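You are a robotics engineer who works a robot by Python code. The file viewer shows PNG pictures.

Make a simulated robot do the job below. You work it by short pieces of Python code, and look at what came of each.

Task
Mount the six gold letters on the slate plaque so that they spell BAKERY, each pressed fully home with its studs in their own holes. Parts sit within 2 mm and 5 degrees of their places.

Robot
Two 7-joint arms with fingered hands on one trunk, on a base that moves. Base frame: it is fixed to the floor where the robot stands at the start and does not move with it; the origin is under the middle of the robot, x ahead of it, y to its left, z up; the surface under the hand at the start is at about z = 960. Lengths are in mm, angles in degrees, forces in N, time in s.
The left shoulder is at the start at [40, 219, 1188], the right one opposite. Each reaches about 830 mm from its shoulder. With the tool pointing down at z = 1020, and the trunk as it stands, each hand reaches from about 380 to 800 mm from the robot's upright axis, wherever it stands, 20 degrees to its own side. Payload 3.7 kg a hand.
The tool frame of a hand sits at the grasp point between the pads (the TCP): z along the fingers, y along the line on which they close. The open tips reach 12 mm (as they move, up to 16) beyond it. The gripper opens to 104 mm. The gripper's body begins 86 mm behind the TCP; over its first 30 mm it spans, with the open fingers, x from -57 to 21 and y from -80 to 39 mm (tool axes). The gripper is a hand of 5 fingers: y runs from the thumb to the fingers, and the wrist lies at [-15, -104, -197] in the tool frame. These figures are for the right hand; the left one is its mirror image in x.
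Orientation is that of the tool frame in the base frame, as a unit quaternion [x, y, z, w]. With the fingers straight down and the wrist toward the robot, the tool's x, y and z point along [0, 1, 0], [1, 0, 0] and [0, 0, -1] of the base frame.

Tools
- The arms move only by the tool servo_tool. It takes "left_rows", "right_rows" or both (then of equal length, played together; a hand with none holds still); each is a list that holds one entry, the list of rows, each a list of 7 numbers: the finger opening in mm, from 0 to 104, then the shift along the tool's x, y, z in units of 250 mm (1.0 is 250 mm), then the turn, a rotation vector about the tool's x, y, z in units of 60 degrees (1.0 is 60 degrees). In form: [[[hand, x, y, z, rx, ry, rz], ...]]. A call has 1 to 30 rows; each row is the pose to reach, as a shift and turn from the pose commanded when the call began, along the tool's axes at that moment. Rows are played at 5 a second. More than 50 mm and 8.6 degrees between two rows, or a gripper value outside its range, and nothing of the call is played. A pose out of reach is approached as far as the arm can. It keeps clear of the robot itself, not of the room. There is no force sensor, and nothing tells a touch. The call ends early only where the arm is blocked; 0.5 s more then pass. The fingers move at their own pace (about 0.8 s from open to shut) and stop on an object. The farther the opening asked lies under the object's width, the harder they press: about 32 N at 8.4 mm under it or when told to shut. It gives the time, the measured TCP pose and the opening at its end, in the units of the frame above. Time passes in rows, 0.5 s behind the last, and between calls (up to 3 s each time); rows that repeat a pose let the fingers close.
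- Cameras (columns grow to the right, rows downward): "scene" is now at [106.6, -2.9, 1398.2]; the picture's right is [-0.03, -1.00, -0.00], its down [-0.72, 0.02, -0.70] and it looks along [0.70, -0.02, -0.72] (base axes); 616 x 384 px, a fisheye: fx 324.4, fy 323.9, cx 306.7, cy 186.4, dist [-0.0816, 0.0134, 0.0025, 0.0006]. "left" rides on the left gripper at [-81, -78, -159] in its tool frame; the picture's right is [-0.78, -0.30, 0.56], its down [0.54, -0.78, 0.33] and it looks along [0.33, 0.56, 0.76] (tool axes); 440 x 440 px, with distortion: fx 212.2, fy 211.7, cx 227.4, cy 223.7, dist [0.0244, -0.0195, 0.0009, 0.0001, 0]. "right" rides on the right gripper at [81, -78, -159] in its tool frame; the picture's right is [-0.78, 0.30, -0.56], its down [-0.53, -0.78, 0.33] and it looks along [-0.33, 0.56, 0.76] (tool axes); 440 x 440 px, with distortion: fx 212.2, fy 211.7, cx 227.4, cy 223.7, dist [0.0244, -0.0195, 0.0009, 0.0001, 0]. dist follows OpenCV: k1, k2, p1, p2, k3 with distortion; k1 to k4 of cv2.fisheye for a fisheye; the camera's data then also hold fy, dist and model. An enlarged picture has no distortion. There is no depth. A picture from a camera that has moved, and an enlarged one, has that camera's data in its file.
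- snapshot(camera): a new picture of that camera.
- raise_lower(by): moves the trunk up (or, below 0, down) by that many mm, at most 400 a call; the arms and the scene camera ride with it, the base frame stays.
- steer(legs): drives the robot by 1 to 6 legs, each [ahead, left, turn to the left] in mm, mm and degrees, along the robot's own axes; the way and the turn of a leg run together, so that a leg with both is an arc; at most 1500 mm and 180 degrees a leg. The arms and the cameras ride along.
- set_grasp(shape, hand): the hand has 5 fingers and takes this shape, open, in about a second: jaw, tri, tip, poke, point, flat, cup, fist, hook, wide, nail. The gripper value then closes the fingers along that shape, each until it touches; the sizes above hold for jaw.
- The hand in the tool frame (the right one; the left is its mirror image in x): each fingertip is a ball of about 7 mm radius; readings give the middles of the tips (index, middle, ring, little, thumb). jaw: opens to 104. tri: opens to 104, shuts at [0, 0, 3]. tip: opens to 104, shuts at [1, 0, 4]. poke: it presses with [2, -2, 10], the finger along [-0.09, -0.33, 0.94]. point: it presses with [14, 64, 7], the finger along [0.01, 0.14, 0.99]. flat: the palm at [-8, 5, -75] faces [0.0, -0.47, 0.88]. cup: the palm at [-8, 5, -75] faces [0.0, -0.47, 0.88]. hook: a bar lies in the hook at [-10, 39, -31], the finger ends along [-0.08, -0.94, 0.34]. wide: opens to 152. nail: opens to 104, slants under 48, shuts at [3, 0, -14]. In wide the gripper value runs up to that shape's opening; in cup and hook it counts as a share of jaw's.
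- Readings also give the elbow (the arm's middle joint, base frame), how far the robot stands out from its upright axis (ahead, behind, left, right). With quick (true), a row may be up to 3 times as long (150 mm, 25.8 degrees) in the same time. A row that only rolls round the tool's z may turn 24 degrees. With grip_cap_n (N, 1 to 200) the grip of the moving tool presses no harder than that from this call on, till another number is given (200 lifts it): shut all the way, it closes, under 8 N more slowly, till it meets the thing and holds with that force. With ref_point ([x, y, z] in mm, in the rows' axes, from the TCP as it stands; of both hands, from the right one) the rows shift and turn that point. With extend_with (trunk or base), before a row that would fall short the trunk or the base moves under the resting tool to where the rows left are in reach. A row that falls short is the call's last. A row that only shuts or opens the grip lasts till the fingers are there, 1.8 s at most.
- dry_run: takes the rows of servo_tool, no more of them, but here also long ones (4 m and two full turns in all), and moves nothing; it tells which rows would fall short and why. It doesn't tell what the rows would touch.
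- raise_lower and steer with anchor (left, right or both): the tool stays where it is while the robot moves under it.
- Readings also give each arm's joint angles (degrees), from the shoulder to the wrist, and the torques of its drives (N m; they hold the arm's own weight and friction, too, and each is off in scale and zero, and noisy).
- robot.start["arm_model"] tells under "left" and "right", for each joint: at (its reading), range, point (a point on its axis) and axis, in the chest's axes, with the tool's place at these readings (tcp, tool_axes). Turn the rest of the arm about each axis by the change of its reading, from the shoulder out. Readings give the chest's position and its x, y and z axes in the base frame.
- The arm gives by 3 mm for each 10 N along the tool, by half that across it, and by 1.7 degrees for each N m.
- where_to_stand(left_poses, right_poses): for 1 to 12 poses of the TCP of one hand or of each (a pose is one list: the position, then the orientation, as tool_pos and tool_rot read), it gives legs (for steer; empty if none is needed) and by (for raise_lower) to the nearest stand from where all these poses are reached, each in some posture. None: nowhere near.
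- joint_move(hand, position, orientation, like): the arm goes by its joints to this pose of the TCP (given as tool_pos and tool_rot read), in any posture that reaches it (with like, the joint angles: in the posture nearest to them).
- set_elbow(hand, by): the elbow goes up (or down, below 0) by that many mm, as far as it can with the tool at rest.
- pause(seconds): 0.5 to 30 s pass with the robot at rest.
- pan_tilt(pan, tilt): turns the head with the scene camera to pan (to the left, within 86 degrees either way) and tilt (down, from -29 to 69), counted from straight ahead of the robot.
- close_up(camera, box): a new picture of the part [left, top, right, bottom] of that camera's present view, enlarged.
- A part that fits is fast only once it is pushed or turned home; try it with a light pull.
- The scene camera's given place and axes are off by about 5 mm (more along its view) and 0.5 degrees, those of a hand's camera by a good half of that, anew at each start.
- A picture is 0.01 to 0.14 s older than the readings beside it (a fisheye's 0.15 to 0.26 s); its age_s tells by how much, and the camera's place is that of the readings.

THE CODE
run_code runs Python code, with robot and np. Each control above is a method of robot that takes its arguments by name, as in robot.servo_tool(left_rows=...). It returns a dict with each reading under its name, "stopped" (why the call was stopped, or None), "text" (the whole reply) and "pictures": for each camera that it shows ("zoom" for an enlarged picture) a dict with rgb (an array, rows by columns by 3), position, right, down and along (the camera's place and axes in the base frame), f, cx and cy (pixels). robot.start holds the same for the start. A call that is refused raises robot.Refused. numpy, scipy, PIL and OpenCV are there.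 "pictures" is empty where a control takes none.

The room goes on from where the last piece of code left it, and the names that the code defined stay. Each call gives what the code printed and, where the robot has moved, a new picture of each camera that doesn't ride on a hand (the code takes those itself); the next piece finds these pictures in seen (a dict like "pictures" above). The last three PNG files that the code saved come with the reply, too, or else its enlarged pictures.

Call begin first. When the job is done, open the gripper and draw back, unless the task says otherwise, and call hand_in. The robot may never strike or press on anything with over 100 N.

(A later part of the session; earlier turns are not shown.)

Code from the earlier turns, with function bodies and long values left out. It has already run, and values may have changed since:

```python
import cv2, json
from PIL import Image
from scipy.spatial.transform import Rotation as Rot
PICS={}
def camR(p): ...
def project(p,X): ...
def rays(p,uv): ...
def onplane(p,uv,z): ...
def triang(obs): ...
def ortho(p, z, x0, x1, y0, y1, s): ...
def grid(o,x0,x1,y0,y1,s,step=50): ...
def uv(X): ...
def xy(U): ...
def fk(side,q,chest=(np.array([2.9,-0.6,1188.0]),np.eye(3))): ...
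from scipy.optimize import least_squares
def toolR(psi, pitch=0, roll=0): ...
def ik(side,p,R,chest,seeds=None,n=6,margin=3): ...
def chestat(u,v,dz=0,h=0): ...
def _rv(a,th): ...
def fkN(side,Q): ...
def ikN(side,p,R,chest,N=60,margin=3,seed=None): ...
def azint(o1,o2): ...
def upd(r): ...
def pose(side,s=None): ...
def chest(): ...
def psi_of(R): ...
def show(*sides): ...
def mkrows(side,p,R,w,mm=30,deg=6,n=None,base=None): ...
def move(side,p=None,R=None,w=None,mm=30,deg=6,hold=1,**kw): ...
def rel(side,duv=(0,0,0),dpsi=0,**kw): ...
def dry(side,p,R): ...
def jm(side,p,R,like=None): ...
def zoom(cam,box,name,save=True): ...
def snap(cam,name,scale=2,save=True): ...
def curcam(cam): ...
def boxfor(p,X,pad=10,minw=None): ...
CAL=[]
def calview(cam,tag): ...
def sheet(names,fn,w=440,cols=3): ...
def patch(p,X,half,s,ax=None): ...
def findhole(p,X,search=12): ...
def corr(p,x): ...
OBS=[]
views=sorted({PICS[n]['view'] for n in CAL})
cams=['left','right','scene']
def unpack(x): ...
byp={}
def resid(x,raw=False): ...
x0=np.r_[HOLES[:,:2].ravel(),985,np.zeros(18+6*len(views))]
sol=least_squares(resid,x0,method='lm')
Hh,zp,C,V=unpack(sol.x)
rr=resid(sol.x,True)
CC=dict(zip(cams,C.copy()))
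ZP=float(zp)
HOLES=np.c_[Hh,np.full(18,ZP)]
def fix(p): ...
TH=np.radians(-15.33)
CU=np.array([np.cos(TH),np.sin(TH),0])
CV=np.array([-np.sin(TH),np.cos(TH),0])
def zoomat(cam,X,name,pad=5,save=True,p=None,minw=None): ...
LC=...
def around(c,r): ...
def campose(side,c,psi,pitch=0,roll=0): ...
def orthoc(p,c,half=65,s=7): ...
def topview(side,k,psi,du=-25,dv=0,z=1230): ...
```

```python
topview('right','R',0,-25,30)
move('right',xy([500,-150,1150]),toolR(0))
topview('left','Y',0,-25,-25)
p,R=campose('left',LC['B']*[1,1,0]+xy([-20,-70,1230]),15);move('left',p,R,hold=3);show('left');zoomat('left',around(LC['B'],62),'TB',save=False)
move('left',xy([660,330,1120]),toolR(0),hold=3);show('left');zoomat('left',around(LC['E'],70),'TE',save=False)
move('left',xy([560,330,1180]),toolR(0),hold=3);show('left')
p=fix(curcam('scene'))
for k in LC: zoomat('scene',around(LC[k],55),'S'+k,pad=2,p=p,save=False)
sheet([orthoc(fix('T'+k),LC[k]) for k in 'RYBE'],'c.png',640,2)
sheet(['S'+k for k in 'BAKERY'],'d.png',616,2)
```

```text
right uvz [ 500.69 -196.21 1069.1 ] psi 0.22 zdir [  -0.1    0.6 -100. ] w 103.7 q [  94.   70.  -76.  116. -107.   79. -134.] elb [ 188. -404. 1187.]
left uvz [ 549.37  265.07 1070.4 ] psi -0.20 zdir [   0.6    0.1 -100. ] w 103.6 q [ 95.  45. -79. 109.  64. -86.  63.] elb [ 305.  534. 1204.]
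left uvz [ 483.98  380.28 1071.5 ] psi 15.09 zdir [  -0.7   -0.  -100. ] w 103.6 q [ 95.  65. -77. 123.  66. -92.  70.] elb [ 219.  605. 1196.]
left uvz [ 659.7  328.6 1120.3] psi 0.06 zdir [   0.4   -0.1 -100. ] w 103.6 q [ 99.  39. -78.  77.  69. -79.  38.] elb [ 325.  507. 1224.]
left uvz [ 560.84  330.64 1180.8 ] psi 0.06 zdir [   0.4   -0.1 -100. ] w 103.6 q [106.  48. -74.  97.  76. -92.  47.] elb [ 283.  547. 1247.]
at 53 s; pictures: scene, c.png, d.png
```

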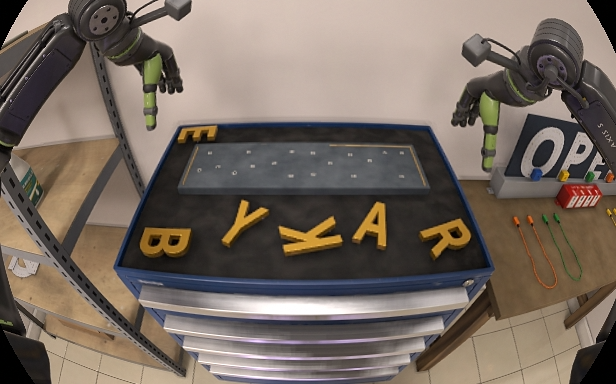

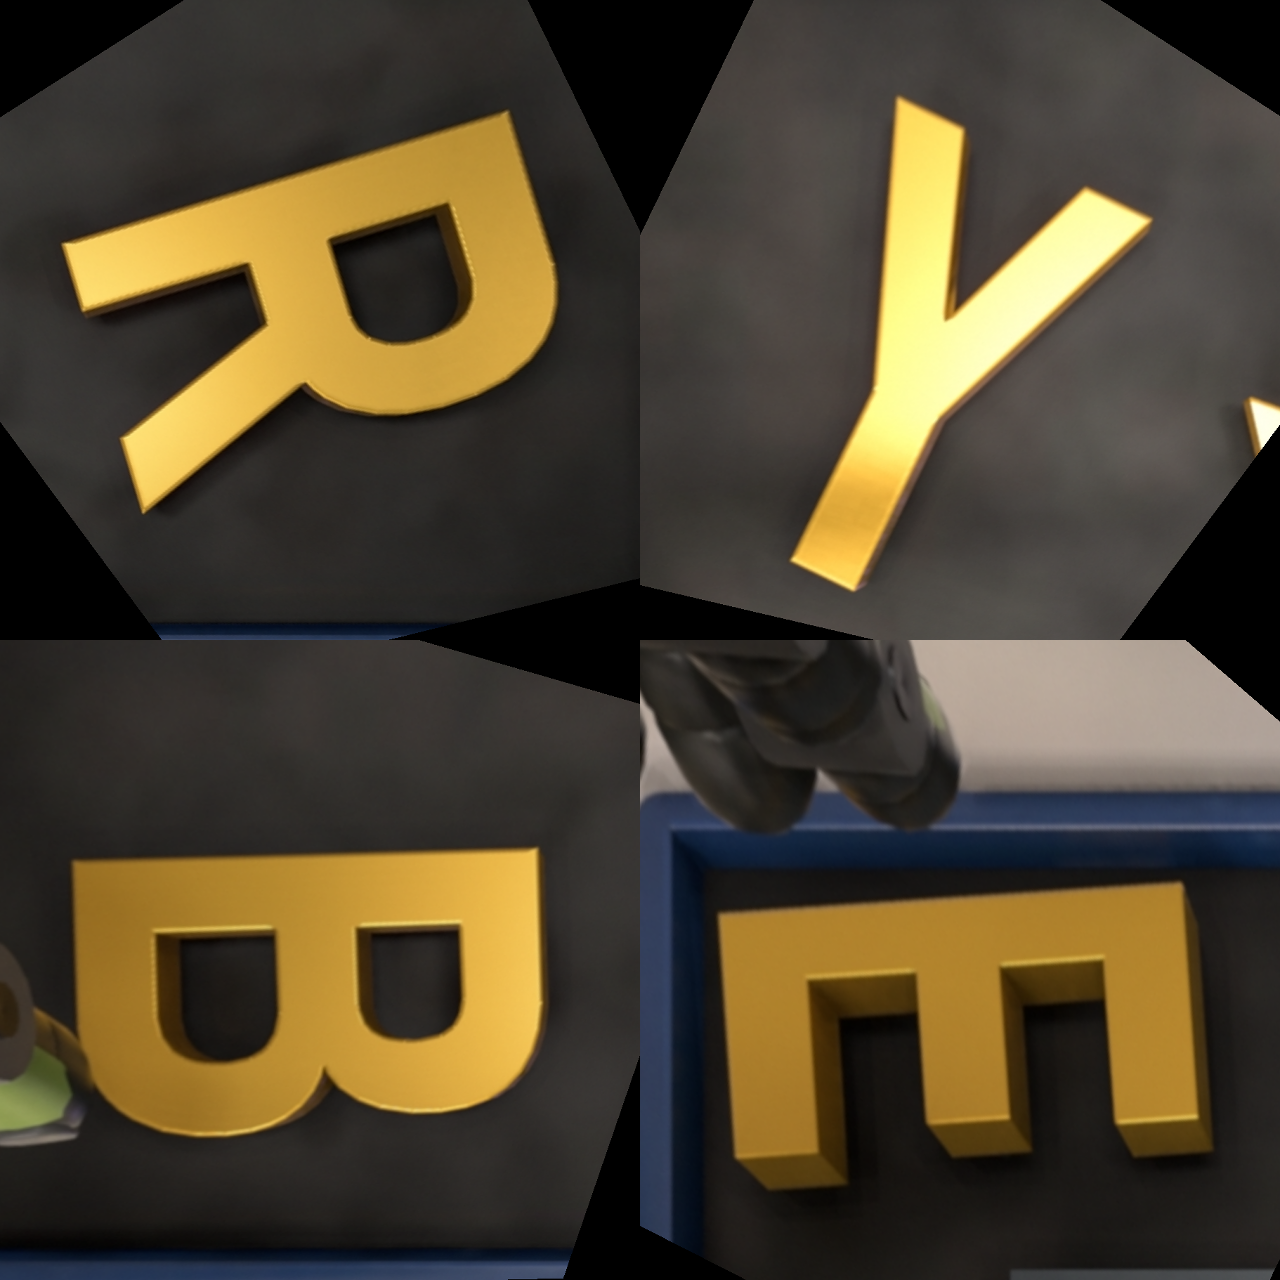

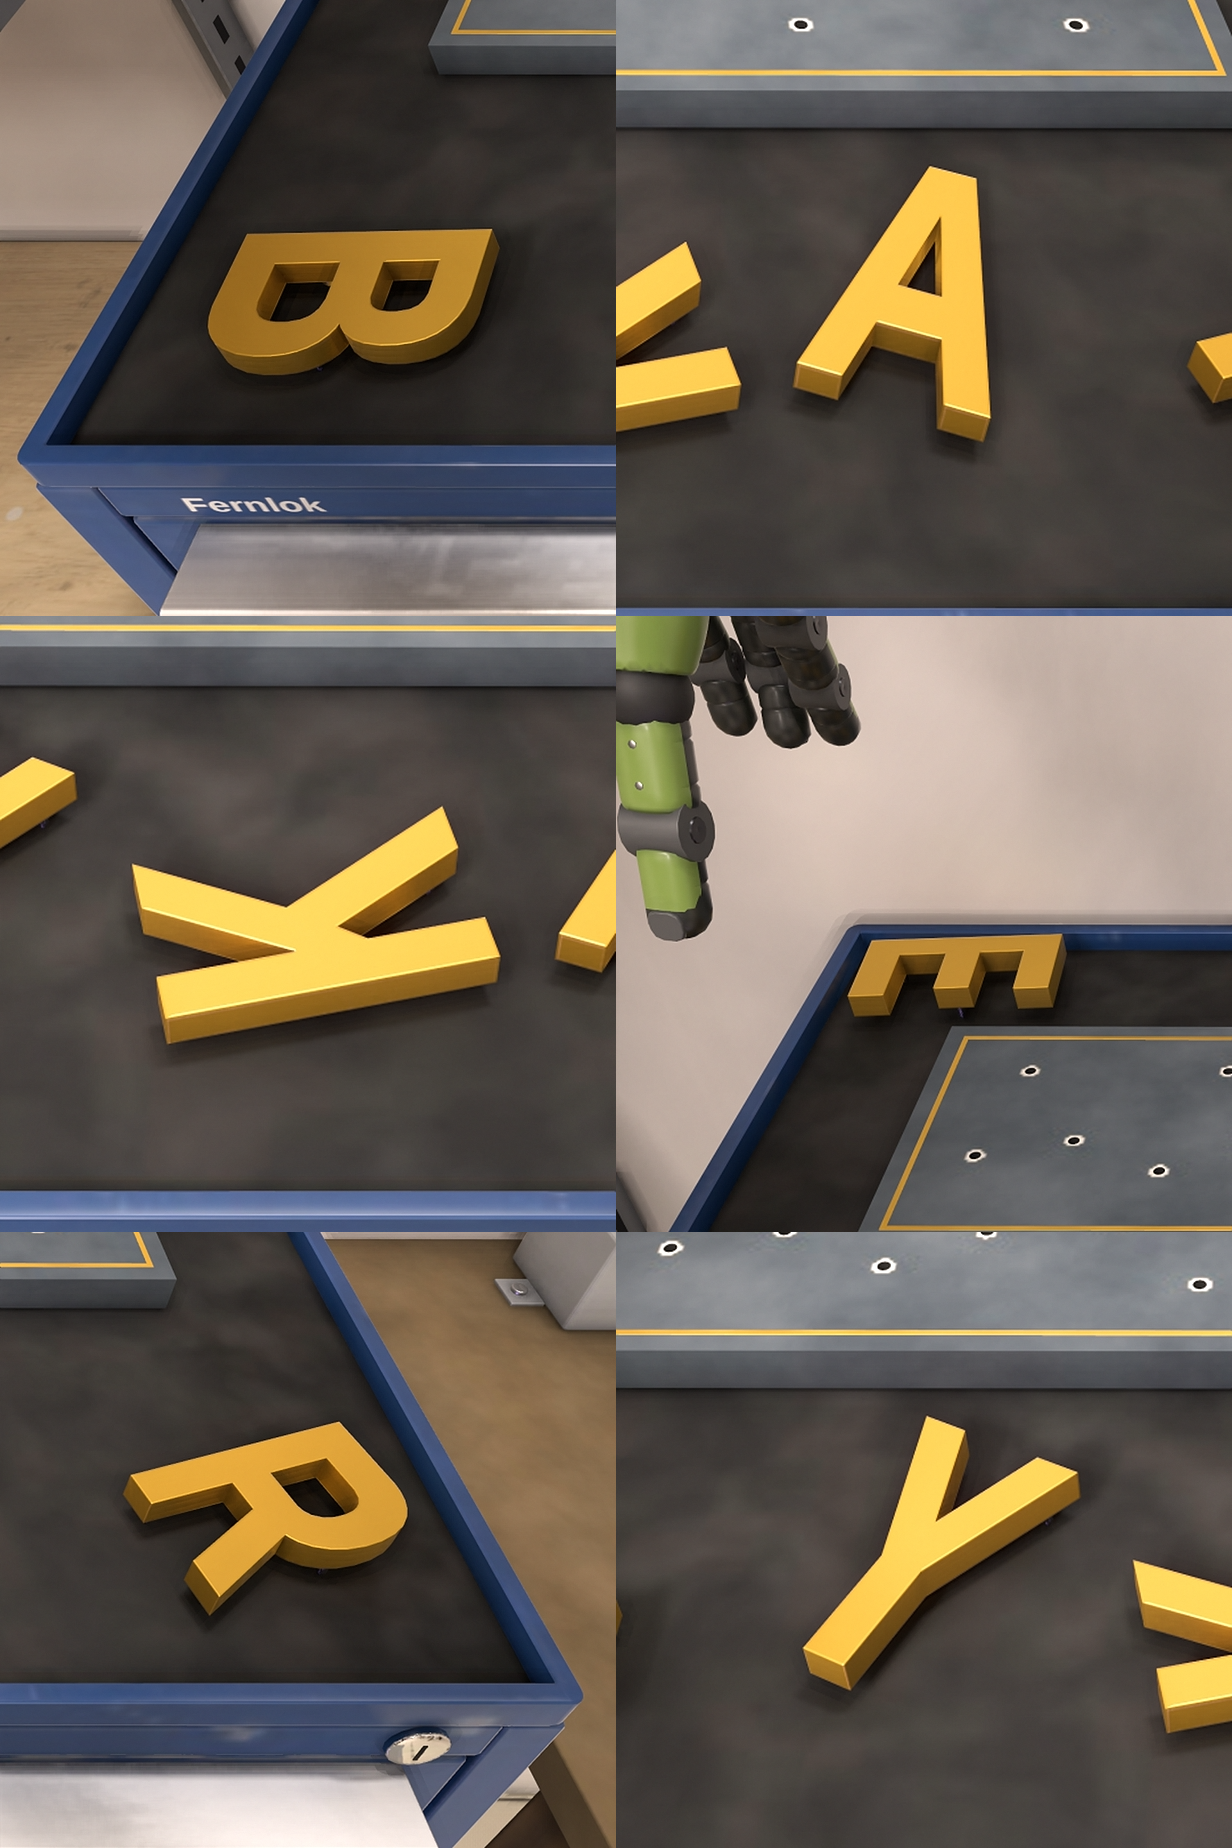

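```python
RAW={
'A':((0,640),[[(119,1092),(376,692),(448,719),(382,1189),(320,1165),(336,1049),(246,1019),(181,1115)],[(378,798),(286,945),(353,968)]],(0,3),0),
'K':((640,640),[[(1204,1042),(753,1143),(737,1077),(923,1034),(709,957),(692,879),(912,956),(1143,767),(1159,847),(982,990),(1025,1010),(1189,974)]],(0,1),90),
'R':((0,0),[[(62,243),(509,110),(554,262),(557,300),(546,338),(520,371),(484,391),(420,411),(378,414),(337,404),(305,383),(143,513),(121,437),(267,323),(250,263),(82,311)],[(329,239),(451,203),(473,275),(473,303),(456,327),(410,344),(383,344),(360,331),(349,312)]],(0,1),90),
'Y':((640,0),[[(790,560),(873,390),(897,96),(965,129),(945,320),(1086,187),(1153,220),(938,420),(854,591)]],(0,1),90),
'B':((0,640),[[(72,860),(538,848),(541,1000),(535,1040),(511,1078),(475,1102),(435,1111),(400,1111),(358,1097),(325,1068),(300,1105),(260,1128),(220,1135),(180,1134),(135,1118),(100,1088),(80,1050),(76,1015)],[(153,933),(275,927),(278,1010),(268,1040),(243,1058),(215,1062),(187,1058),(163,1040),(155,1010)],[(357,925),(461,921),(463,992),(453,1021),(432,1037),(410,1040),(388,1037),(367,1022),(359,995)]],(0,1),90),
'E':((640,640),[[(718,913),(1184,882),(1199,1117),(1114,1123),(1104,958),(1001,965),(1011,1117),(926,1123),(916,971),(807,979),(818,1152),(734,1157)]],(0,1),90)}
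def area(P): return 0.5*np.sum(P[:,0]*np.roll(P[:,1],-1)-P[:,1]*np.roll(P[:,0],-1))
MOD={};POSE={};TT=14.
for k,(off,loops,(i,j),ang) in RAW.items():
    Ls=[]
    for l in loops:
        q=(np.array(l,float)-off-319.5)*130.14/640; Ls.append((LC[k]-q[:,1:2]*CU-q[:,0:1]*CV)[:,:2])
    d=Ls[0][j]-Ls[0][i];a=np.arctan2(d[1],d[0])-np.radians(ang);R=Rot.from_euler('z',a).as_matrix()
    Ls=[l@R[:2,:2] for l in Ls];c=(Ls[0].min(0)+Ls[0].max(0))/2;Ls=[l-c for l in Ls]
    Ls=[l if (area(l)>0)==(n==0) else l[::-1] for n,l in enumerate(Ls)]
    MOD[k]=Ls;POSE[k]=(np.r_[R[:2,:2]@c,983.],R)
def inside(Ls,P):
    c=np.zeros(len(P),bool)
    for l in Ls:
        a=l;b=np.roll(l,-1,0)
        with np.errstate(all='ignore'):
            c^=((((a[:,1]>P[:,1:2])!=(b[:,1]>P[:,1:2]))&(P[:,0:1]<(b[:,0]-a[:,0])*(P[:,1:2]-a[:,1])/(b[:,1]-a[:,1])+a[:,0])).sum(1)%2==1)
    return c
def samples(Ls,step=1.5,end=1.5):
    S=[]
    for li,l in enumerate(Ls):
        for i in range(len(l)):
            L=np.linalg.norm(l[(i+1)%len(l)]-l[i])
            for t in np.linspace(end/L,1-end/L,max(2,int(L/step))): S.append((li,i,(i+1)%len(l),t))
    return np.array(S)
def spts(Ls,S):
    offs=np.r_[0,np.cumsum([len(l) for l in Ls])];A=np.vstack(Ls);o=offs[S[:,0].astype(int)]
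    a=A[o+S[:,1].astype(int)];b=A[o+S[:,2].astype(int)];d=b-a;d/=np.linalg.norm(d,axis=1)[:,None]
    return a+(b-a)*S[:,3:4],d,np.c_[d[:,1],-d[:,0]]
def goldness(rgb):
    r=rgb.astype(np.float32);return np.clip(r[...,0]-r[...,2],-5,None)
from scipy.ndimage import map_coordinates
def edgeobs(p,Ls,T,pose_,srch=8,marg=1.5,occ=None):
    t,R=pose_;S=samples(Ls);P,d,n=spts(Ls,S);c=R.T@(np.array(p['position'])-t)
    front=((c[:2]-P)*n).sum(1)>0; above=c[2]>-T/2
    lev=np.where(front==above,1.,0.)   # 1: bottom edge
    X=np.c_[P,-T*lev];Xo=X+np.c_[n*marg,0*lev];keep=np.ones(len(P),bool)
    for zz in np.linspace(0,-T,8):
        s=(zz-c[2])/(Xo[:,2]-c[2]);keep&=~inside(Ls,(c+(Xo-c)*s[:,None])[:,:2])
    W=X@R.T+t;q=project(p,W);q2=project(p,W+np.c_[d,0*lev]@R.T*0.5);q3=project(p,Xo@R.T+t)
    e=q2-q;e/=np.linalg.norm(e,axis=1)[:,None];m=np.c_[e[:,1],-e[:,0]];m*=np.sign(((q3-q)*m).sum(1))[:,None]
    ks=np.arange(-srch-3,srch+3.01,0.25);pts=q[:,None]+ks[None,:,None]*m[:,None];Hh_,Ww=p['rgb'].shape[:2]
    keep&=(pts.min((1,2))>=0)&(pts[...,0].max(1)<=Ww-1)&(pts[...,1].max(1)<=Hh_-1)
    rgb=np.stack([map_coordinates(p['rgb'][...,ch].astype(np.float32),[pts[...,1],pts[...,0]],order=1) for ch in range(3)],-1)
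    g=rgb[...,0]-rgb[...,2];out=[]
    for i in np.where(keep)[0]:
        gi=g[i];ci=gi/(rgb[i,:,0]+15)
        sc=np.minimum(ci[:-24],0.45)-np.maximum(ci[24:],0.1); sc=sc+0.3*(ci[6:-18]-ci[18:-6])-0.004*np.abs(ks[12:-12])
        j=sc.argmax()+12
        a=rgb[i,max(j-12,0):j-7].mean(0);b=rgb[i,j+8:j+13].mean(0)
        if not(a[0]-a[2]>35 and a[0]>a[1]*1.04 and b[0]-b[2]<22 and b[1]<b[0]+25): continue
        w=rgb[i,j-12:j+13];ab=a-b;f=np.clip((w-b)@ab/(ab@ab),0,1);f2=np.where(f>=0.5)[0]
        if len(f2)==0 or f2[-1]>=24: continue
        jj=f2[-1];x=ks[j-12+jj]+0.25*(f[jj]-0.5)/(f[jj]-f[jj+1])
        out.append((i,*(q[i]+x*m[i]),*m[i]))
    out=np.array(out).reshape(-1,5);I=out[:,0].astype(int)
    return dict(S=S[I],lev=lev[I],q=out[:,1:3],m=out[:,3:5],p=p)
def edgeres(o,Ls,T,pose_,p=None):
    if len(o['S'])==0: return np.zeros(0)
    t,R=pose_;P,_,_=spts(Ls,o['S']);q=project(p or o['p'],np.c_[P,-T*o['lev']]@R.T+t);return ((q-o['q'])*o['m']).sum(1)
def draw(p,Ls,T,pose_,o=None,sc=2,extra=None):
    im=cv2.resize(p['rgb'],None,fx=sc,fy=sc,interpolation=cv2.INTER_CUBIC);t,R=pose_
    f=lambda q:np.round(((np.asarray(q)+0.5)*sc-0.5)*16).astype(np.int32)
    for l in Ls:
        for z,col in((-T,(0,160,255)),(0,(255,0,0))):
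            cv2.polylines(im,[f(project(p,np.c_[l,np.full(len(l),z)]@R.T+t))],True,col,1,cv2.LINE_AA,4)
    if o:
        for q in o['q']: cv2.circle(im,tuple(int(a) for a in f(q)),24,(0,255,0),-1,cv2.LINE_AA,4)
    if extra is not None:
        for q in project(p,extra): cv2.circle(im,tuple(int(a) for a in f(q)),64,(255,0,255),1,cv2.LINE_AA,4)
    return im
ims=[]
for k in 'BAKERY':
    ps=[fix('T'+k),fix('S'+k)];T=TT;t,R=POSE[k];Ls=MOD[k]
    for it in range(4):
        os_=[edgeobs(p,Ls,T,(t,R),srch=[12,8,4,3][it]) for p in ps]
        def mk(x):
            s=x[5];return [l*s for l in Ls],x[4],(t+x[:3],Rot.from_euler('z',x[3],degrees=True).as_matrix()@R)
        s=least_squares(lambda x:np.concatenate([edgeres(o,*mk(x)) for o in os_]),[0,0,0,0,T,1.],loss='soft_l1',f_scale=0.7,x_scale='jac')
        Ls,T,(t,R)=mk(s.x)
    print(k,uv(t),'rot %.1f'%psi_of(R),'T %.2f'%T,'size',np.ptp(Ls[0],axis=0),[len(o['q']) for o in os_],'rms %.2f'%s.fun.std())
    MOD[k]=Ls;POSE[k]=(t,R);ims.append(draw(ps[1],Ls,T,(t,R),os_[1]))
sheet(ims,'c.png',800,2)
```

```text
B [441.35 354.01 978.66] rot -88.5 T 12.94 size [57.97 96.95] [265, 246] rms 2.25
A [493.51 -14.73 978.95] rot -20.3 T 11.65 size [58.07 96.19] [242, 33] rms 0.61
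K [467.59  98.53 977.59] rot 102.5 T 11.81 size [58.83 97.13] [282, 189] rms 1.99
E [778.16 374.71 981.72] rot -86.2 T 12.67 size [49.94 95.2 ] [219, 229] rms 2.01
R [ 451.4  -145.6   974.56] rot -73.4 T 11.67 size [59.37 98.27] [257, 101] rms 0.77
Y [489.31 216.36 978.47] rot -26.1 T 12.14 size [58.08 94.95] [201, 190] rms 1.63
at 53 s; pictures: none, as the robot has not moved
```

View /workdir/runs/start0/c.png

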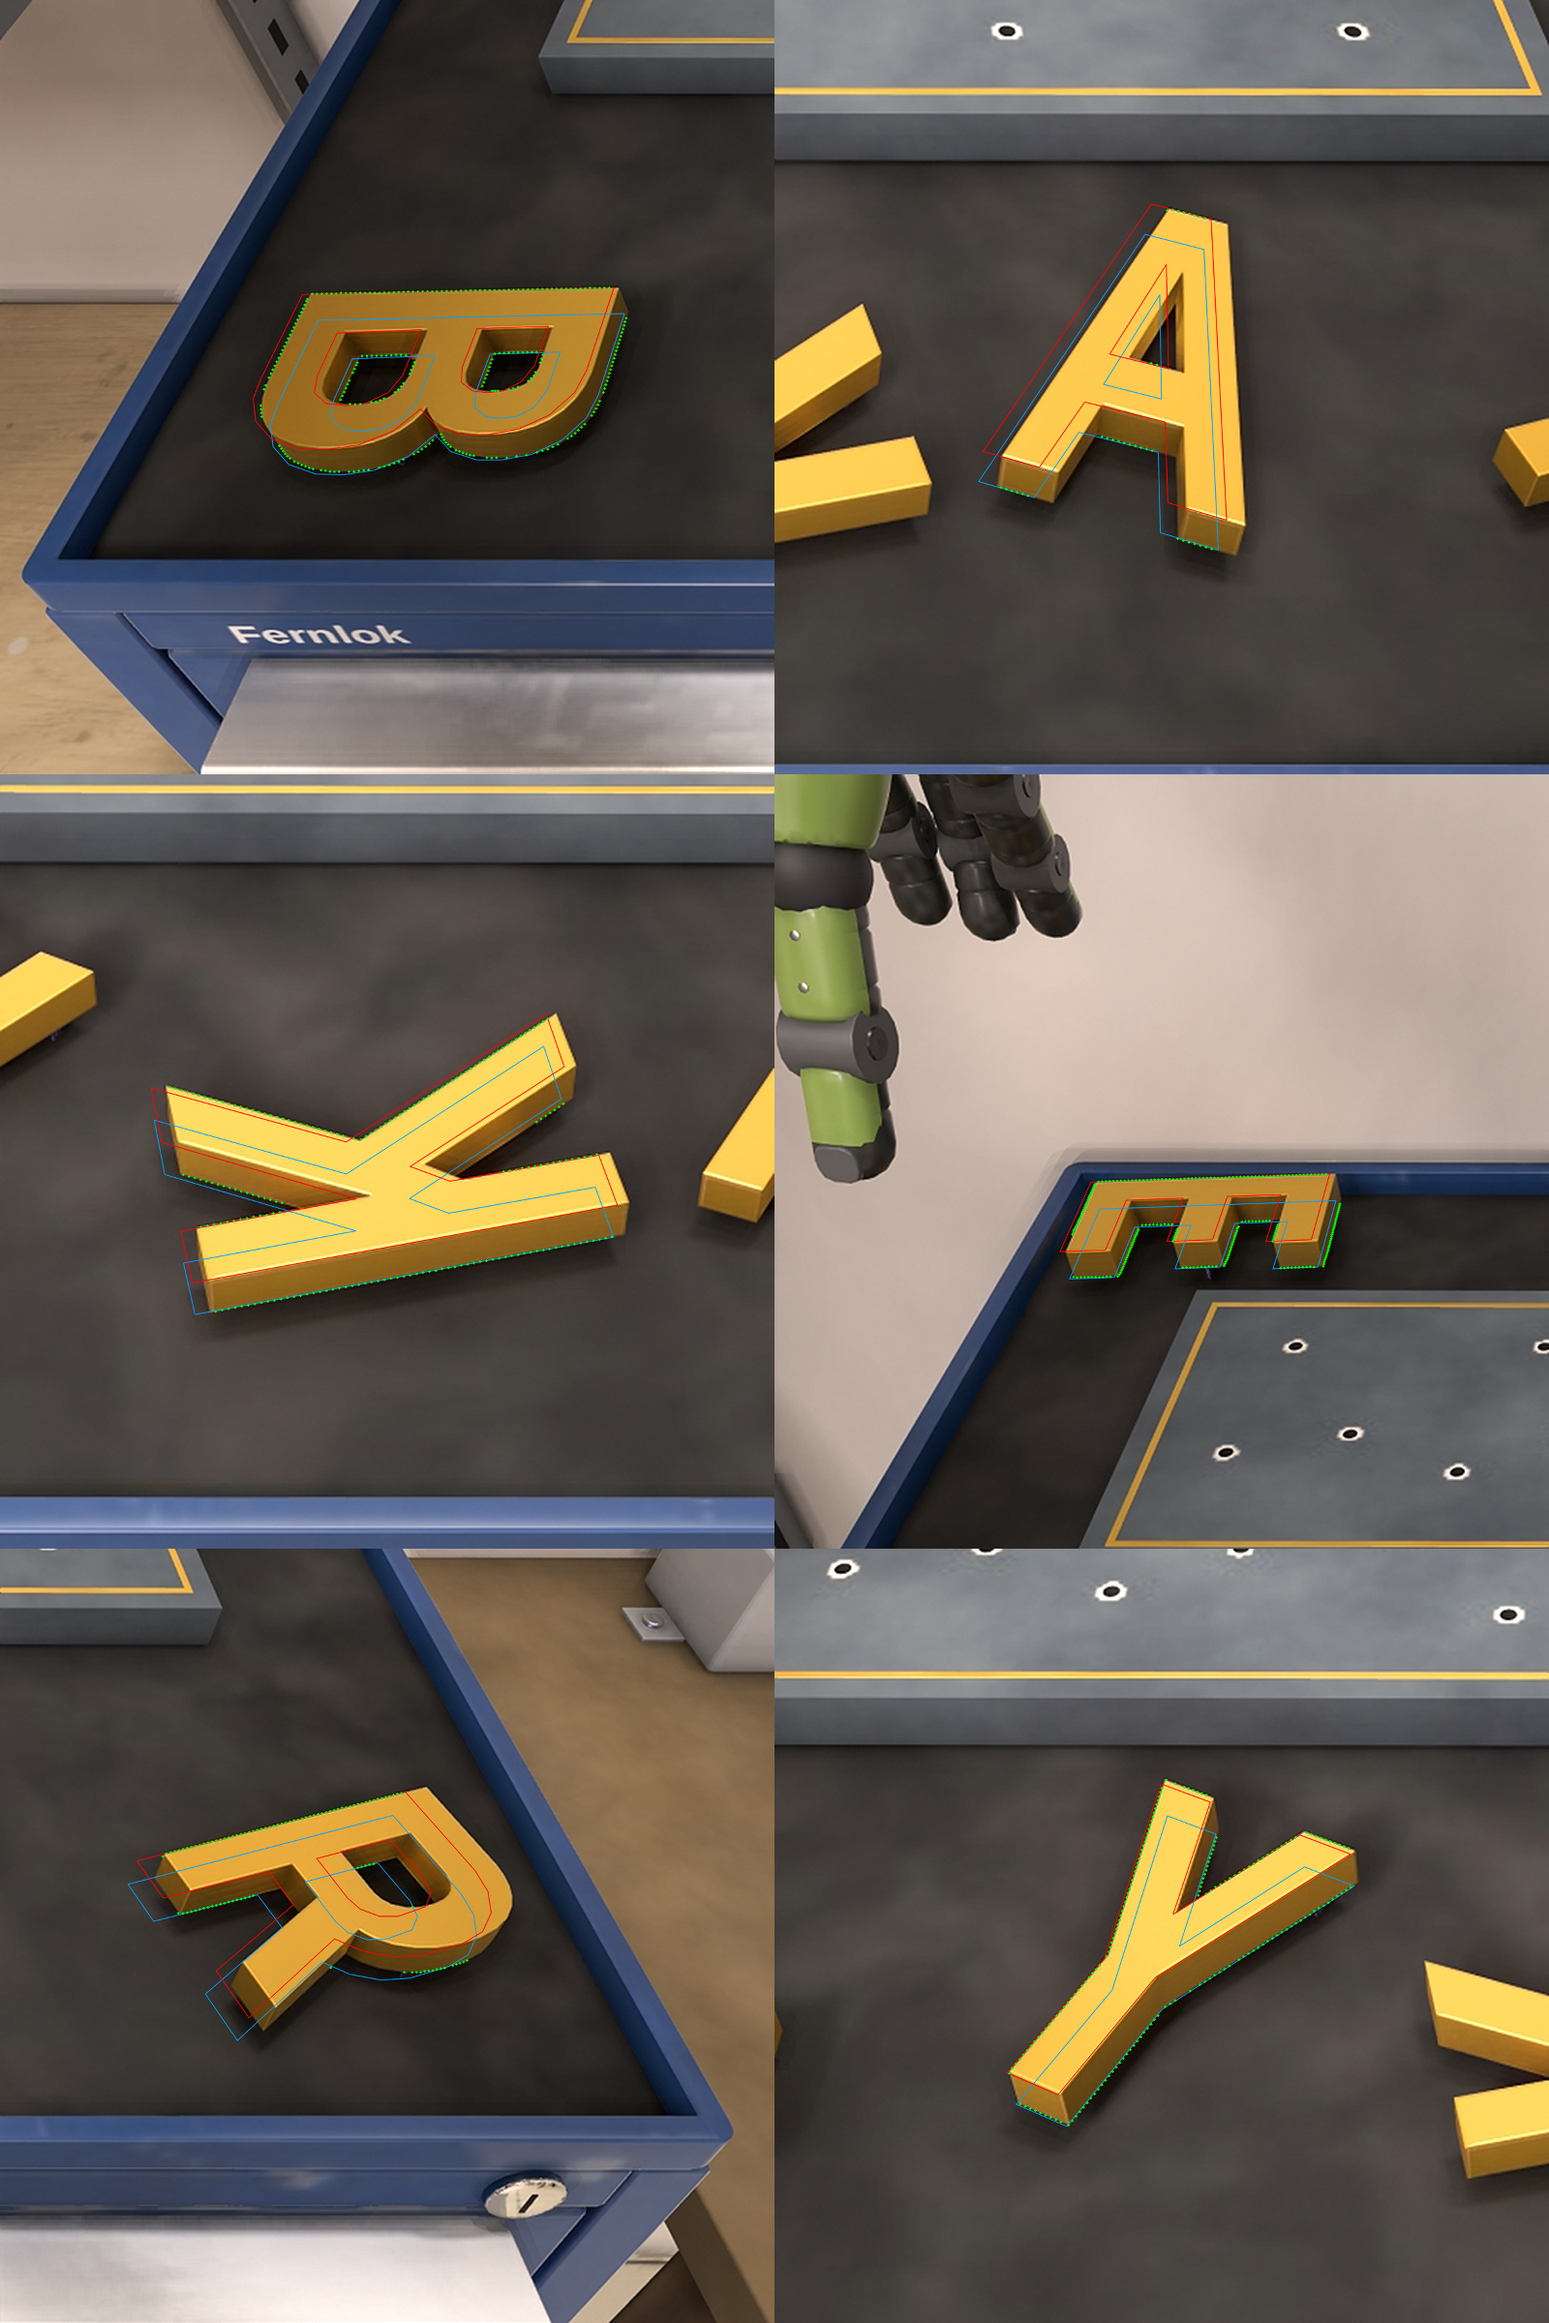

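```python
def holeerr(p):
    o=[(i,f[0]) for i in range(18) for f in [findhole(p,HOLES[i],10)] if f]
    return [(i,np.round(uv(onplane(p,q,ZP)[0]-HOLES[i])[:2],1).tolist()) for i,q in o]
for n in ['SA','SE','SY','scene0_1']: print(n,holeerr(fix(n)),PICS[n]['position'],PICS[n]['right'],PICS[n]['st']['robot x, y, heading'],PICS[n]['st']['chest position'],PICS[n]['st']['chest axes'])
for c in ['left','right']:
    z=zoomat(c,HOLES[[3,4,5,6] if c=='left' else [12,13,14,17]],'t',save=False);print(c,holeerr(fix(z)))
for n in ['TA','TK','TR','TY','TB','TE']: print(n,PICS[n]['st']['robot x, y, heading'],PICS[n]['st']['chest position'])
```

```text
SA [(14, [-1.2, -3.4]), (17, [-1.5, -3.4])] [ 157.7   66.5 1394.4] [-0.27 -0.96 -0.  ] [51.3, 95.6, -16.1] [54.9, 95.2, 1179.0] [[0.9618, -0.2737, -0.0026], [0.2737, 0.9618, 0.0002], [0.0024, -0.0009, 1.0]]
SE [(0, [0.1, -2.8]), (1, [-0.1, -2.7]), (2, [-0.2, -2.9]), (4, [-0.4, -3.0])] [ 157.7   66.5 1394.4] [-0.27 -0.96 -0.  ] [51.3, 95.6, -16.1] [54.9, 95.2, 1179.0] [[0.9618, -0.2737, -0.0026], [0.2737, 0.9618, 0.0002], [0.0024, -0.0009, 1.0]]
SY [(1, [-0.0, -2.6]), (8, [-0.7, -3.0])] [ 157.7   66.5 1394.4] [-0.27 -0.96 -0.  ] [51.3, 95.6, -16.1] [54.9, 95.2, 1179.0] [[0.9618, -0.2737, -0.0026], [0.2737, 0.9618, 0.0002], [0.0024, -0.0009, 1.0]]
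scene0_1 [(6, [0.3, -0.0]), (7, [0.3, -0.1]), (8, [0.3, -0.0]), (9, [0.3, -0.0]), (10, [0.3, -0.0]), (11, [0.3, -0.0]), (12, [0.3, -0.0])] [ 160.6   68.4 1403.1] [-0.27 -0.96  0.  ] [51.6, 95.8, -16.1] [56.7, 97.3, 1188.2] [[0.9619, -0.2734, -0.0041], [0.2734, 0.9619, -0.0015], [0.0043, 0.0004, 1.0]]
left [(3, [0.5, -0.6]), (4, [0.6, -0.7]), (5, [0.6, -0.7]), (6, [0.6, -0.7])]
right [(12, [-2.3, 2.0]), (13, [-2.1, 2.2]), (14, [-2.0, 2.0]), (17, [-1.9, 2.4])]
TA [51.3, 95.6, -16.1] [56.5, 96.2, 1173.5]
TK [51.3, 95.6, -16.1] [56.8, 97.0, 1173.5]
TR [51.3, 95.6, -16.1] [55.5, 96.2, 1172.0]
TY [51.3, 95.6, -16.1] [53.3, 95.8, 1178.3]
TB [51.3, 95.6, -16.1] [53.9, 95.7, 1178.8]
TE [51.3, 95.6, -16.1] [55.9, 94.3, 1179.3]
at 53 s; pictures: 132_zoom.png, 134_zoom.png
```

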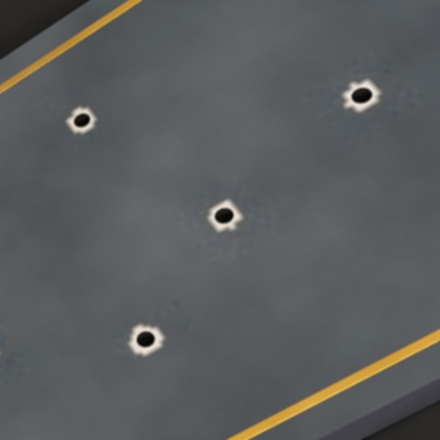

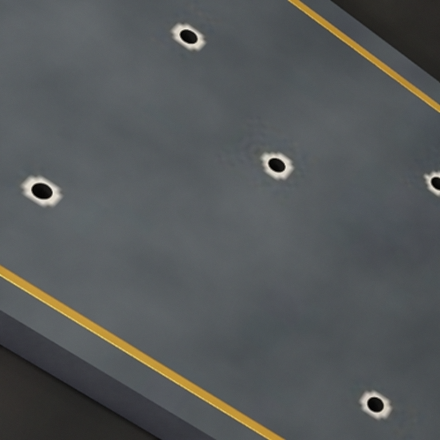

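```python
import itertools
_cnt=itertools.count()
GRID=np.array([(80,410),(20,420),(30,380),(80,320),(10,340),(30,305),(40,260),(80,225),(0,225),(75,180),(40,145),(5,180),(70,100),(50,60),(0,100),(80,20),(80,-20),(0,0)],float)
O=(uv(HOLES)[:,:2]-GRID).mean(0);print(O);HOLES=xy(np.c_[GRID+O,np.full(18,ZP)])
FREE=set(range(18))
def visible(p,X,m=4):
    q=project(p,X);Y=(X-p['position'])@camR(p).T;H,W=p['rgb'].shape[:2]
    return (q[:,0]>m)&(q[:,0]<W-m)&(q[:,1]>m)&(q[:,1]<H-m)&(Y[:,2]>0.5*np.linalg.norm(Y,axis=1))
def holeshots(cam,p,maxw=130):
    ids=[i for i in sorted(FREE) if visible(p,HOLES[i:i+1])[0]];q=project(p,HOLES);groups=[]
    for i in ids:
        if groups and np.ptp(q[groups[-1]+[i]],axis=0).max()<maxw-14: groups[-1].append(i)
        else: groups.append([i])
    return [fix(zoomat(cam,HOLES[g],'_h',pad=8,save=False,p=p)) for g in groups]
def register(cam,verbose=True):
    p=fix(curcam(cam));zs=holeshots(cam,p);obs=[]
    for z in zs:
        for i in sorted(FREE):
            if visible(z,HOLES[i:i+1],-10)[0]:
                f=findhole(z,HOLES[i],9)
                if f: obs.append((z,i,f[0]))
    def res(x): return np.r_[np.concatenate([(project(corr(z,x),HOLES[i])[0]-q)/0.12 for z,i,q in obs]+[[]]),x/[2,2,2,.25,.25,.25]]
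    s=least_squares(res,np.zeros(6),method='lm')
    e=np.abs(s.fun[:-6]).reshape(-1,2).max(1)*0.12
    while len(obs)>4 and e.max()>0.6:
        obs.pop(int(e.argmax()));s=least_squares(res,np.zeros(6),method='lm');e=np.abs(s.fun[:-6]).reshape(-1,2).max(1)*0.12
    if verbose: print(' reg',cam,sorted({i for _,i,_ in obs}),s.x,'max px %.2f'%(e.max() if len(e) else -1))
    return dict(cam=cam,x=s.x,p=corr(p,s.x),obs=obs)
def rzoom(reg,X,pad=3,name='_z'):
    return corr(fix(zoomat(reg['cam'],X,name,pad=pad,save=False,p=reg['p'])),reg['x'])
def lpts(k,pose_=None,T=12.):
    t,R=pose_ or POSE[k];l=MOD[k][0];return np.r_[np.c_[l,0*l[:,0]],np.c_[l,0*l[:,0]-T]]@R.T+t
VIEWS={k:[] for k in 'BAKERY'}
def collect(cam,keys):
    g=register(cam)
    for k in keys:
        if visible(g['p'],lpts(k),0).all(): VIEWS[k].append(rzoom(g,lpts(k),6));print('  got',k)
collect('scene','BAKERY');collect('left','BYEK');collect('right','RAK')
move('left',xy([500,260,1130]),toolR(-15),hold=3);collect('left','BYEK')
move('left',xy([500,350,1160]),toolR(-10),hold=3);collect('left','BYE')
move('right',xy([490,0,1130]),toolR(0),hold=3);collect('right','RAKY')
move('right',xy([490,-150,1130]),toolR(20),hold=3);collect('right','RAKY')
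open('x.png','wb').write(b'') if False else None
Image.fromarray(VIEWS['R'][-1]['rgb']).save('c.png')
```

```text
[612.36 -89.86]
 reg scene [0, 1, 2, 3, 4, 5, 6, 7, 8, 9, 10, 11, 12, 13, 14, 15, 16, 17] [-3.6  -1.79  2.28  0.09 -0.02  0.13] max px 0.25
  got B
  got A
  got K
  got E
  got R
  got Y
 reg left [0, 1, 2, 3, 4, 5, 6, 7, 8, 9, 11] [ 0.14  1.44  0.12 -0.1   0.04  0.02] max px 0.07
  got B
  got Y
  got E
 reg right [6, 7, 8, 9, 10, 11, 12, 13, 14, 15, 16, 17] [ 2.7   0.27  0.6  -0.03 -0.   -0.07] max px 0.04
  got R
  got A
 reg left [0, 1, 2, 3, 4, 5, 6, 7, 8, 9, 10, 11, 12, 13, 14, 15, 16, 17] [ 1.29 -0.22 -0.84 -0.07  0.06  0.01] max px 0.06
  got B
  got Y
  got E
 reg left [0, 1, 2, 3, 4, 5, 6, 7, 8, 9, 10, 11, 12, 13, 14, 15] [ 1.06 -0.89 -0.83  0.01 -0.05 -0.02] max px 0.07
  got B
  got Y
  got E
 reg right [0, 2, 3, 4, 5, 6, 7, 8, 9, 10, 11, 12, 13, 14, 17] [ 0.25  0.31 -0.5   0.06  0.04  0.08] max px 0.17
  got R
  got A
  got K
 reg right [0, 1, 2, 3, 4, 5, 6, 7, 8, 9, 10, 11, 12, 13, 14, 15, 16, 17] [ 1.08  1.38  0.14  0.03 -0.02 -0.02] max px 0.08
  got R
  got A
at 59 s; pictures: scene, c.png
```

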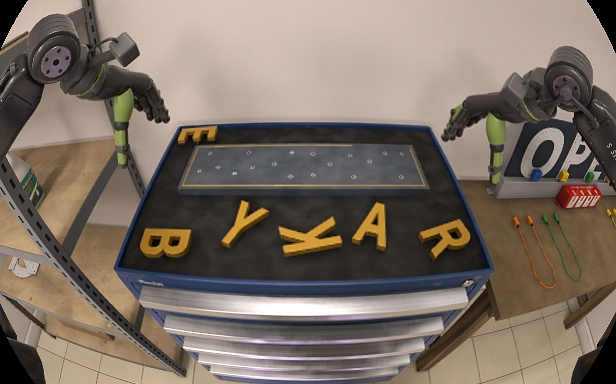

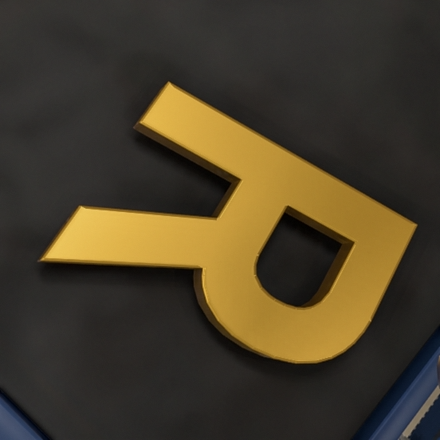

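```python
ims=[];TS={}
for k in 'BAKERY':
    ps=VIEWS[k]+[fix('T'+k)];T=12.;t,R=POSE[k];Ls=MOD[k];sT=np.zeros(3)
    # start: same ray from top view at z=980
    c=ps[-1]['position'];s_=(980-c[2])/(t[2]-c[2]);t=c+(t-c)*s_;Ls=[l*s_ for l in Ls]
    for it in range(7):
        pT=dict(ps[-1]);pT['position']=ps[-1]['position']+sT
        os_=[edgeobs(p,Ls,T,(t,R),srch=[16,12,8,4,3,2,2][it]) for p in ps[:-1]+[pT]]
        free=it>=4;nv=sum(len(l) for l in Ls);cuts=np.cumsum([len(l) for l in Ls])[:-1]
        def mk(x):
            L2=[l*(1+x[5]/100) for l in Ls]
            if free: L2=np.split(np.vstack(L2)+x[9:].reshape(-1,2),cuts)
            return L2,x[4],(t+x[:3],Rot.from_euler('z',x[3],degrees=True).as_matrix()@R)
        def res(x):
            m=mk(x);p2=dict(pT);p2['position']=pT['position']+x[6:9]
            return np.concatenate([edgeres(o,*m) for o in os_[:-1]]+[edgeres(os_[-1],*m,p=p2),x[6:9]*0.3,x[9:]*0.7])
        s=least_squares(res,np.r_[0,0,0,0,T,0,0,0,0,np.zeros(2*nv*free)],loss='soft_l1',f_scale=0.5,max_nfev=25)
        Ls,T,(t,R)=mk(s.x);sT+=s.x[6:9]
    c=(Ls[0].min(0)+Ls[0].max(0))/2;Ls=[l-c for l in Ls];t=t+R@np.r_[c,0]
    print(k,uv(t),'rot %.2f'%psi_of(R),'T %.2f'%T,'size',np.ptp(Ls[0],axis=0),[len(o['q']) for o in os_],'rms',np.array([edgeres(o,Ls,T,(t+0,R)).std() for o in os_]),sT)
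    MOD[k]=Ls;POSE[k]=(t,R);TS[k]=T;ims.append(draw(ps[1],Ls,T,(t,R),os_[1]))
sheet(ims,'c.png',600,3)
```

```text
B [440.19 352.6  981.69] rot -88.57 T 11.93 size [57.34 95.3 ] [248, 276, 254, 274, 271] rms [0.26 0.39 0.26 0.37 0.29] [-1.19 -0.61 -0.48]
A [491.3  -14.96 981.74] rot -20.30 T 11.98 size [57.54 95.04] [216, 215, 232, 217, 242] rms [0.78 0.36 0.5  0.26 0.16] [-1.87 -0.15 -0.49]
K [466.26  98.53 981.81] rot 102.64 T 11.84 size [57.85 95.12] [237, 273, 282] rms [0.18 0.4  0.12] [-0.96 -0.46 -0.29]
E [777.19 375.05 981.48] rot -86.10 T 11.36 size [51.33 95.54] [237, 210, 17, 171, 218] rms [0.16 0.25 0.43 0.3  0.18] [-1.02  0.1   0.58]
R [ 450.93 -146.47  981.77] rot -73.59 T 12.18 size [57.9  95.04] [254, 281, 177, 250, 249] rms [0.4  0.66 0.32 0.37 0.31] [-0.   -2.01 -1.31]
Y [488.28 217.64 981.7 ] rot -25.95 T 11.84 size [58.11 95.29] [195, 207, 206, 200, 205] rms [0.2  0.27 0.52 0.28 0.16] [ 0.52  0.91 -0.35]
at 59 s; pictures: c.png
```

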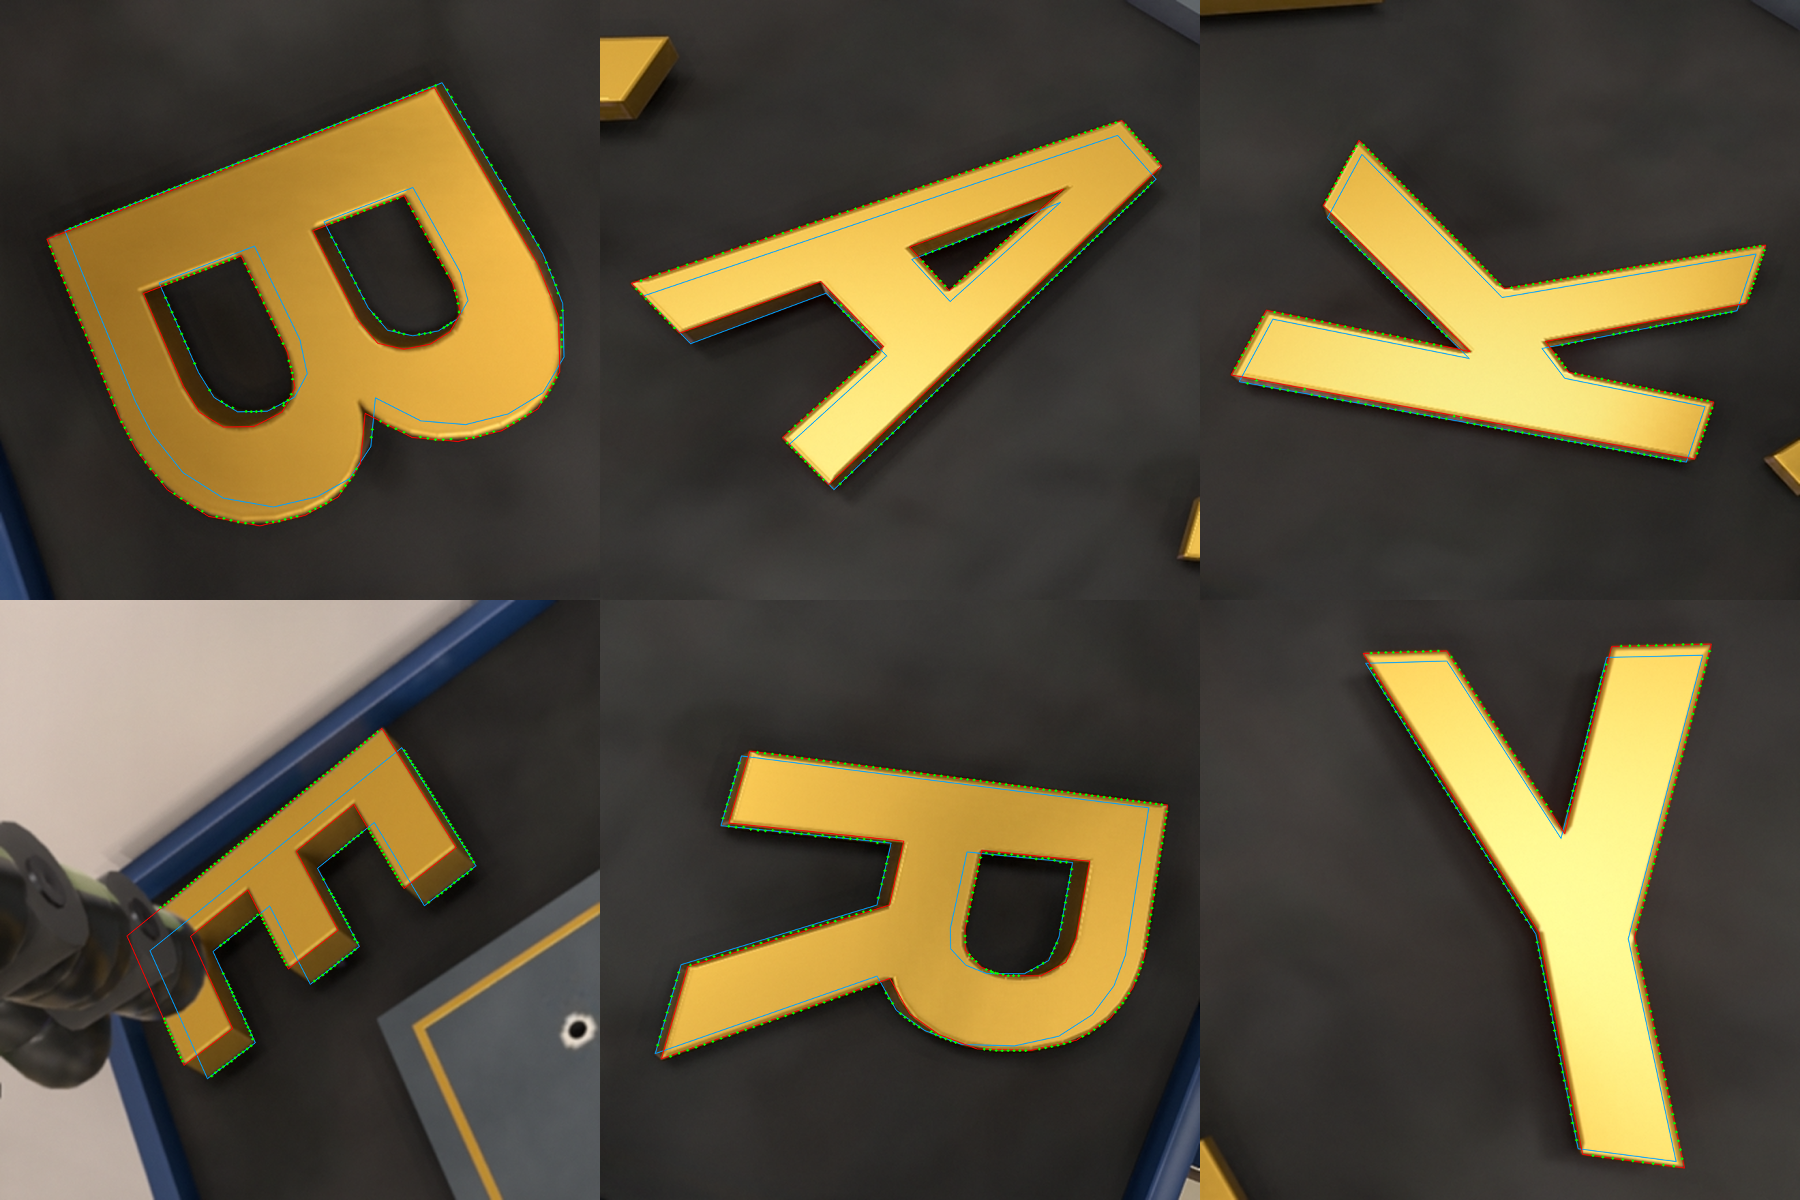

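```python
for k in 'BAKERY': print(k,[np.round(l,1).tolist() for l in MOD[k]])
HID={k:[3*i,3*i+1,3*i+2] for i,k in enumerate('BAKERY')}
VC=dict(B=400,A=320,K=240,E=160,R=80,Y=0)
im=np.full((560,2000,3),255,np.uint8)
f=lambda u,v:(int((450-v)*4),int((110-u)*4))
for k in 'BAKERY':
    for l in MOD[k]: cv2.polylines(im,[np.array([f(40+y,VC[k]-x) for x,y in l])],True,(200,120,0),2)
for u,v in GRID: cv2.circle(im,f(u,v),8,(0,0,0),-1)
Image.fromarray(im).save('c.png')
def com(k):
    g=np.array(np.meshgrid(np.arange(-30,30,.5),np.arange(-48,48,.5))).reshape(2,-1).T;m=inside(MOD[k],g);return g[m].mean(0),m.sum()/4
for k in 'BAKERY':print(k,com(k))
```

```text
B [[[5.2, -47.5], [11.3, -46.7], [18.9, -43.5], [24.7, -37.1], [28.3, -27.5], [28.7, -17.7], [27.4, -9.7], [23.7, -2.6], [16.7, 2.9], [22.2, 9.3], [24.7, 17.2], [25.0, 25.9], [23.5, 34.0], [19.4, 41.1], [11.8, 46.1], [3.6, 47.6], [-28.7, 47.3], [-28.5, -47.6]], [[-13.1, -30.9], [-13.5, -6.7], [4.1, -6.5], [9.8, -8.3], [12.7, -13.0], [13.6, -20.0], [12.2, -26.2], [8.7, -29.8], [3.9, -30.9]], [[-13.3, 10.0], [-13.6, 30.8], [2.2, 31.0], [6.7, 29.7], [8.9, 26.0], [9.8, 21.2], [9.3, 16.0], [7.2, 11.7], [2.7, 10.2]]]
A [[[-14.9, -47.5], [-9.8, -23.7], [9.9, -23.7], [15.0, -47.5], [28.8, -47.5], [7.9, 47.3], [-7.6, 47.5], [-28.8, -47.4]], [[6.9, -7.0], [-6.5, -6.8], [0.0, 25.9]]]
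K [[[-14.4, -47.6], [-14.5, -13.2], [-8.6, -5.8], [12.1, -47.5], [28.9, -47.4], [1.3, 7.0], [26.9, 47.6], [10.1, 47.5], [-14.5, 8.1], [-14.7, 47.4], [-28.9, 47.4], [-28.8, -47.6]]]
E [[[25.4, -47.6], [25.7, -30.0], [-10.0, -29.8], [-10.1, -8.2], [21.2, -8.1], [21.2, 9.3], [-10.0, 9.5], [-10.2, 30.2], [23.8, 30.4], [23.7, 47.8], [-25.5, 47.7], [-25.7, -47.8]]]
R [[[-14.1, -47.5], [-14.3, -12.2], [-1.4, -12.0], [12.8, -47.3], [29.0, -47.2], [12.7, -8.5], [19.1, -2.8], [22.8, 4.2], [25.2, 13.0], [25.0, 24.8], [22.7, 34.6], [17.9, 41.8], [11.6, 45.9], [4.9, 47.5], [-29.0, 47.3], [-28.5, -47.5]], [[-14.2, 5.0], [-14.4, 30.3], [2.1, 30.4], [7.2, 29.0], [10.3, 23.9], [10.8, 15.2], [9.4, 10.1], [6.3, 6.0], [2.1, 5.0]]]
Y [[[7.4, -47.6], [7.4, -8.4], [29.1, 47.6], [13.7, 47.6], [-0.0, 10.4], [-13.9, 47.6], [-29.1, 47.6], [-7.3, -8.7], [-7.1, -47.6]]]
B (array([-2.86, -0.48]), np.float64(3899.75))
A (array([ 0.09, -4.17]), np.float64(2656.0))
K (array([-6.61, -0.21]), np.float64(2985.25))
E (array([-4.51, -0.42]), np.float64(3268.25))
R (array([-3.73,  2.86]), np.float64(3437.5))
Y (array([-0. ,  8.3]), np.float64(2102.0))
at 59 s; pictures: c.png
```

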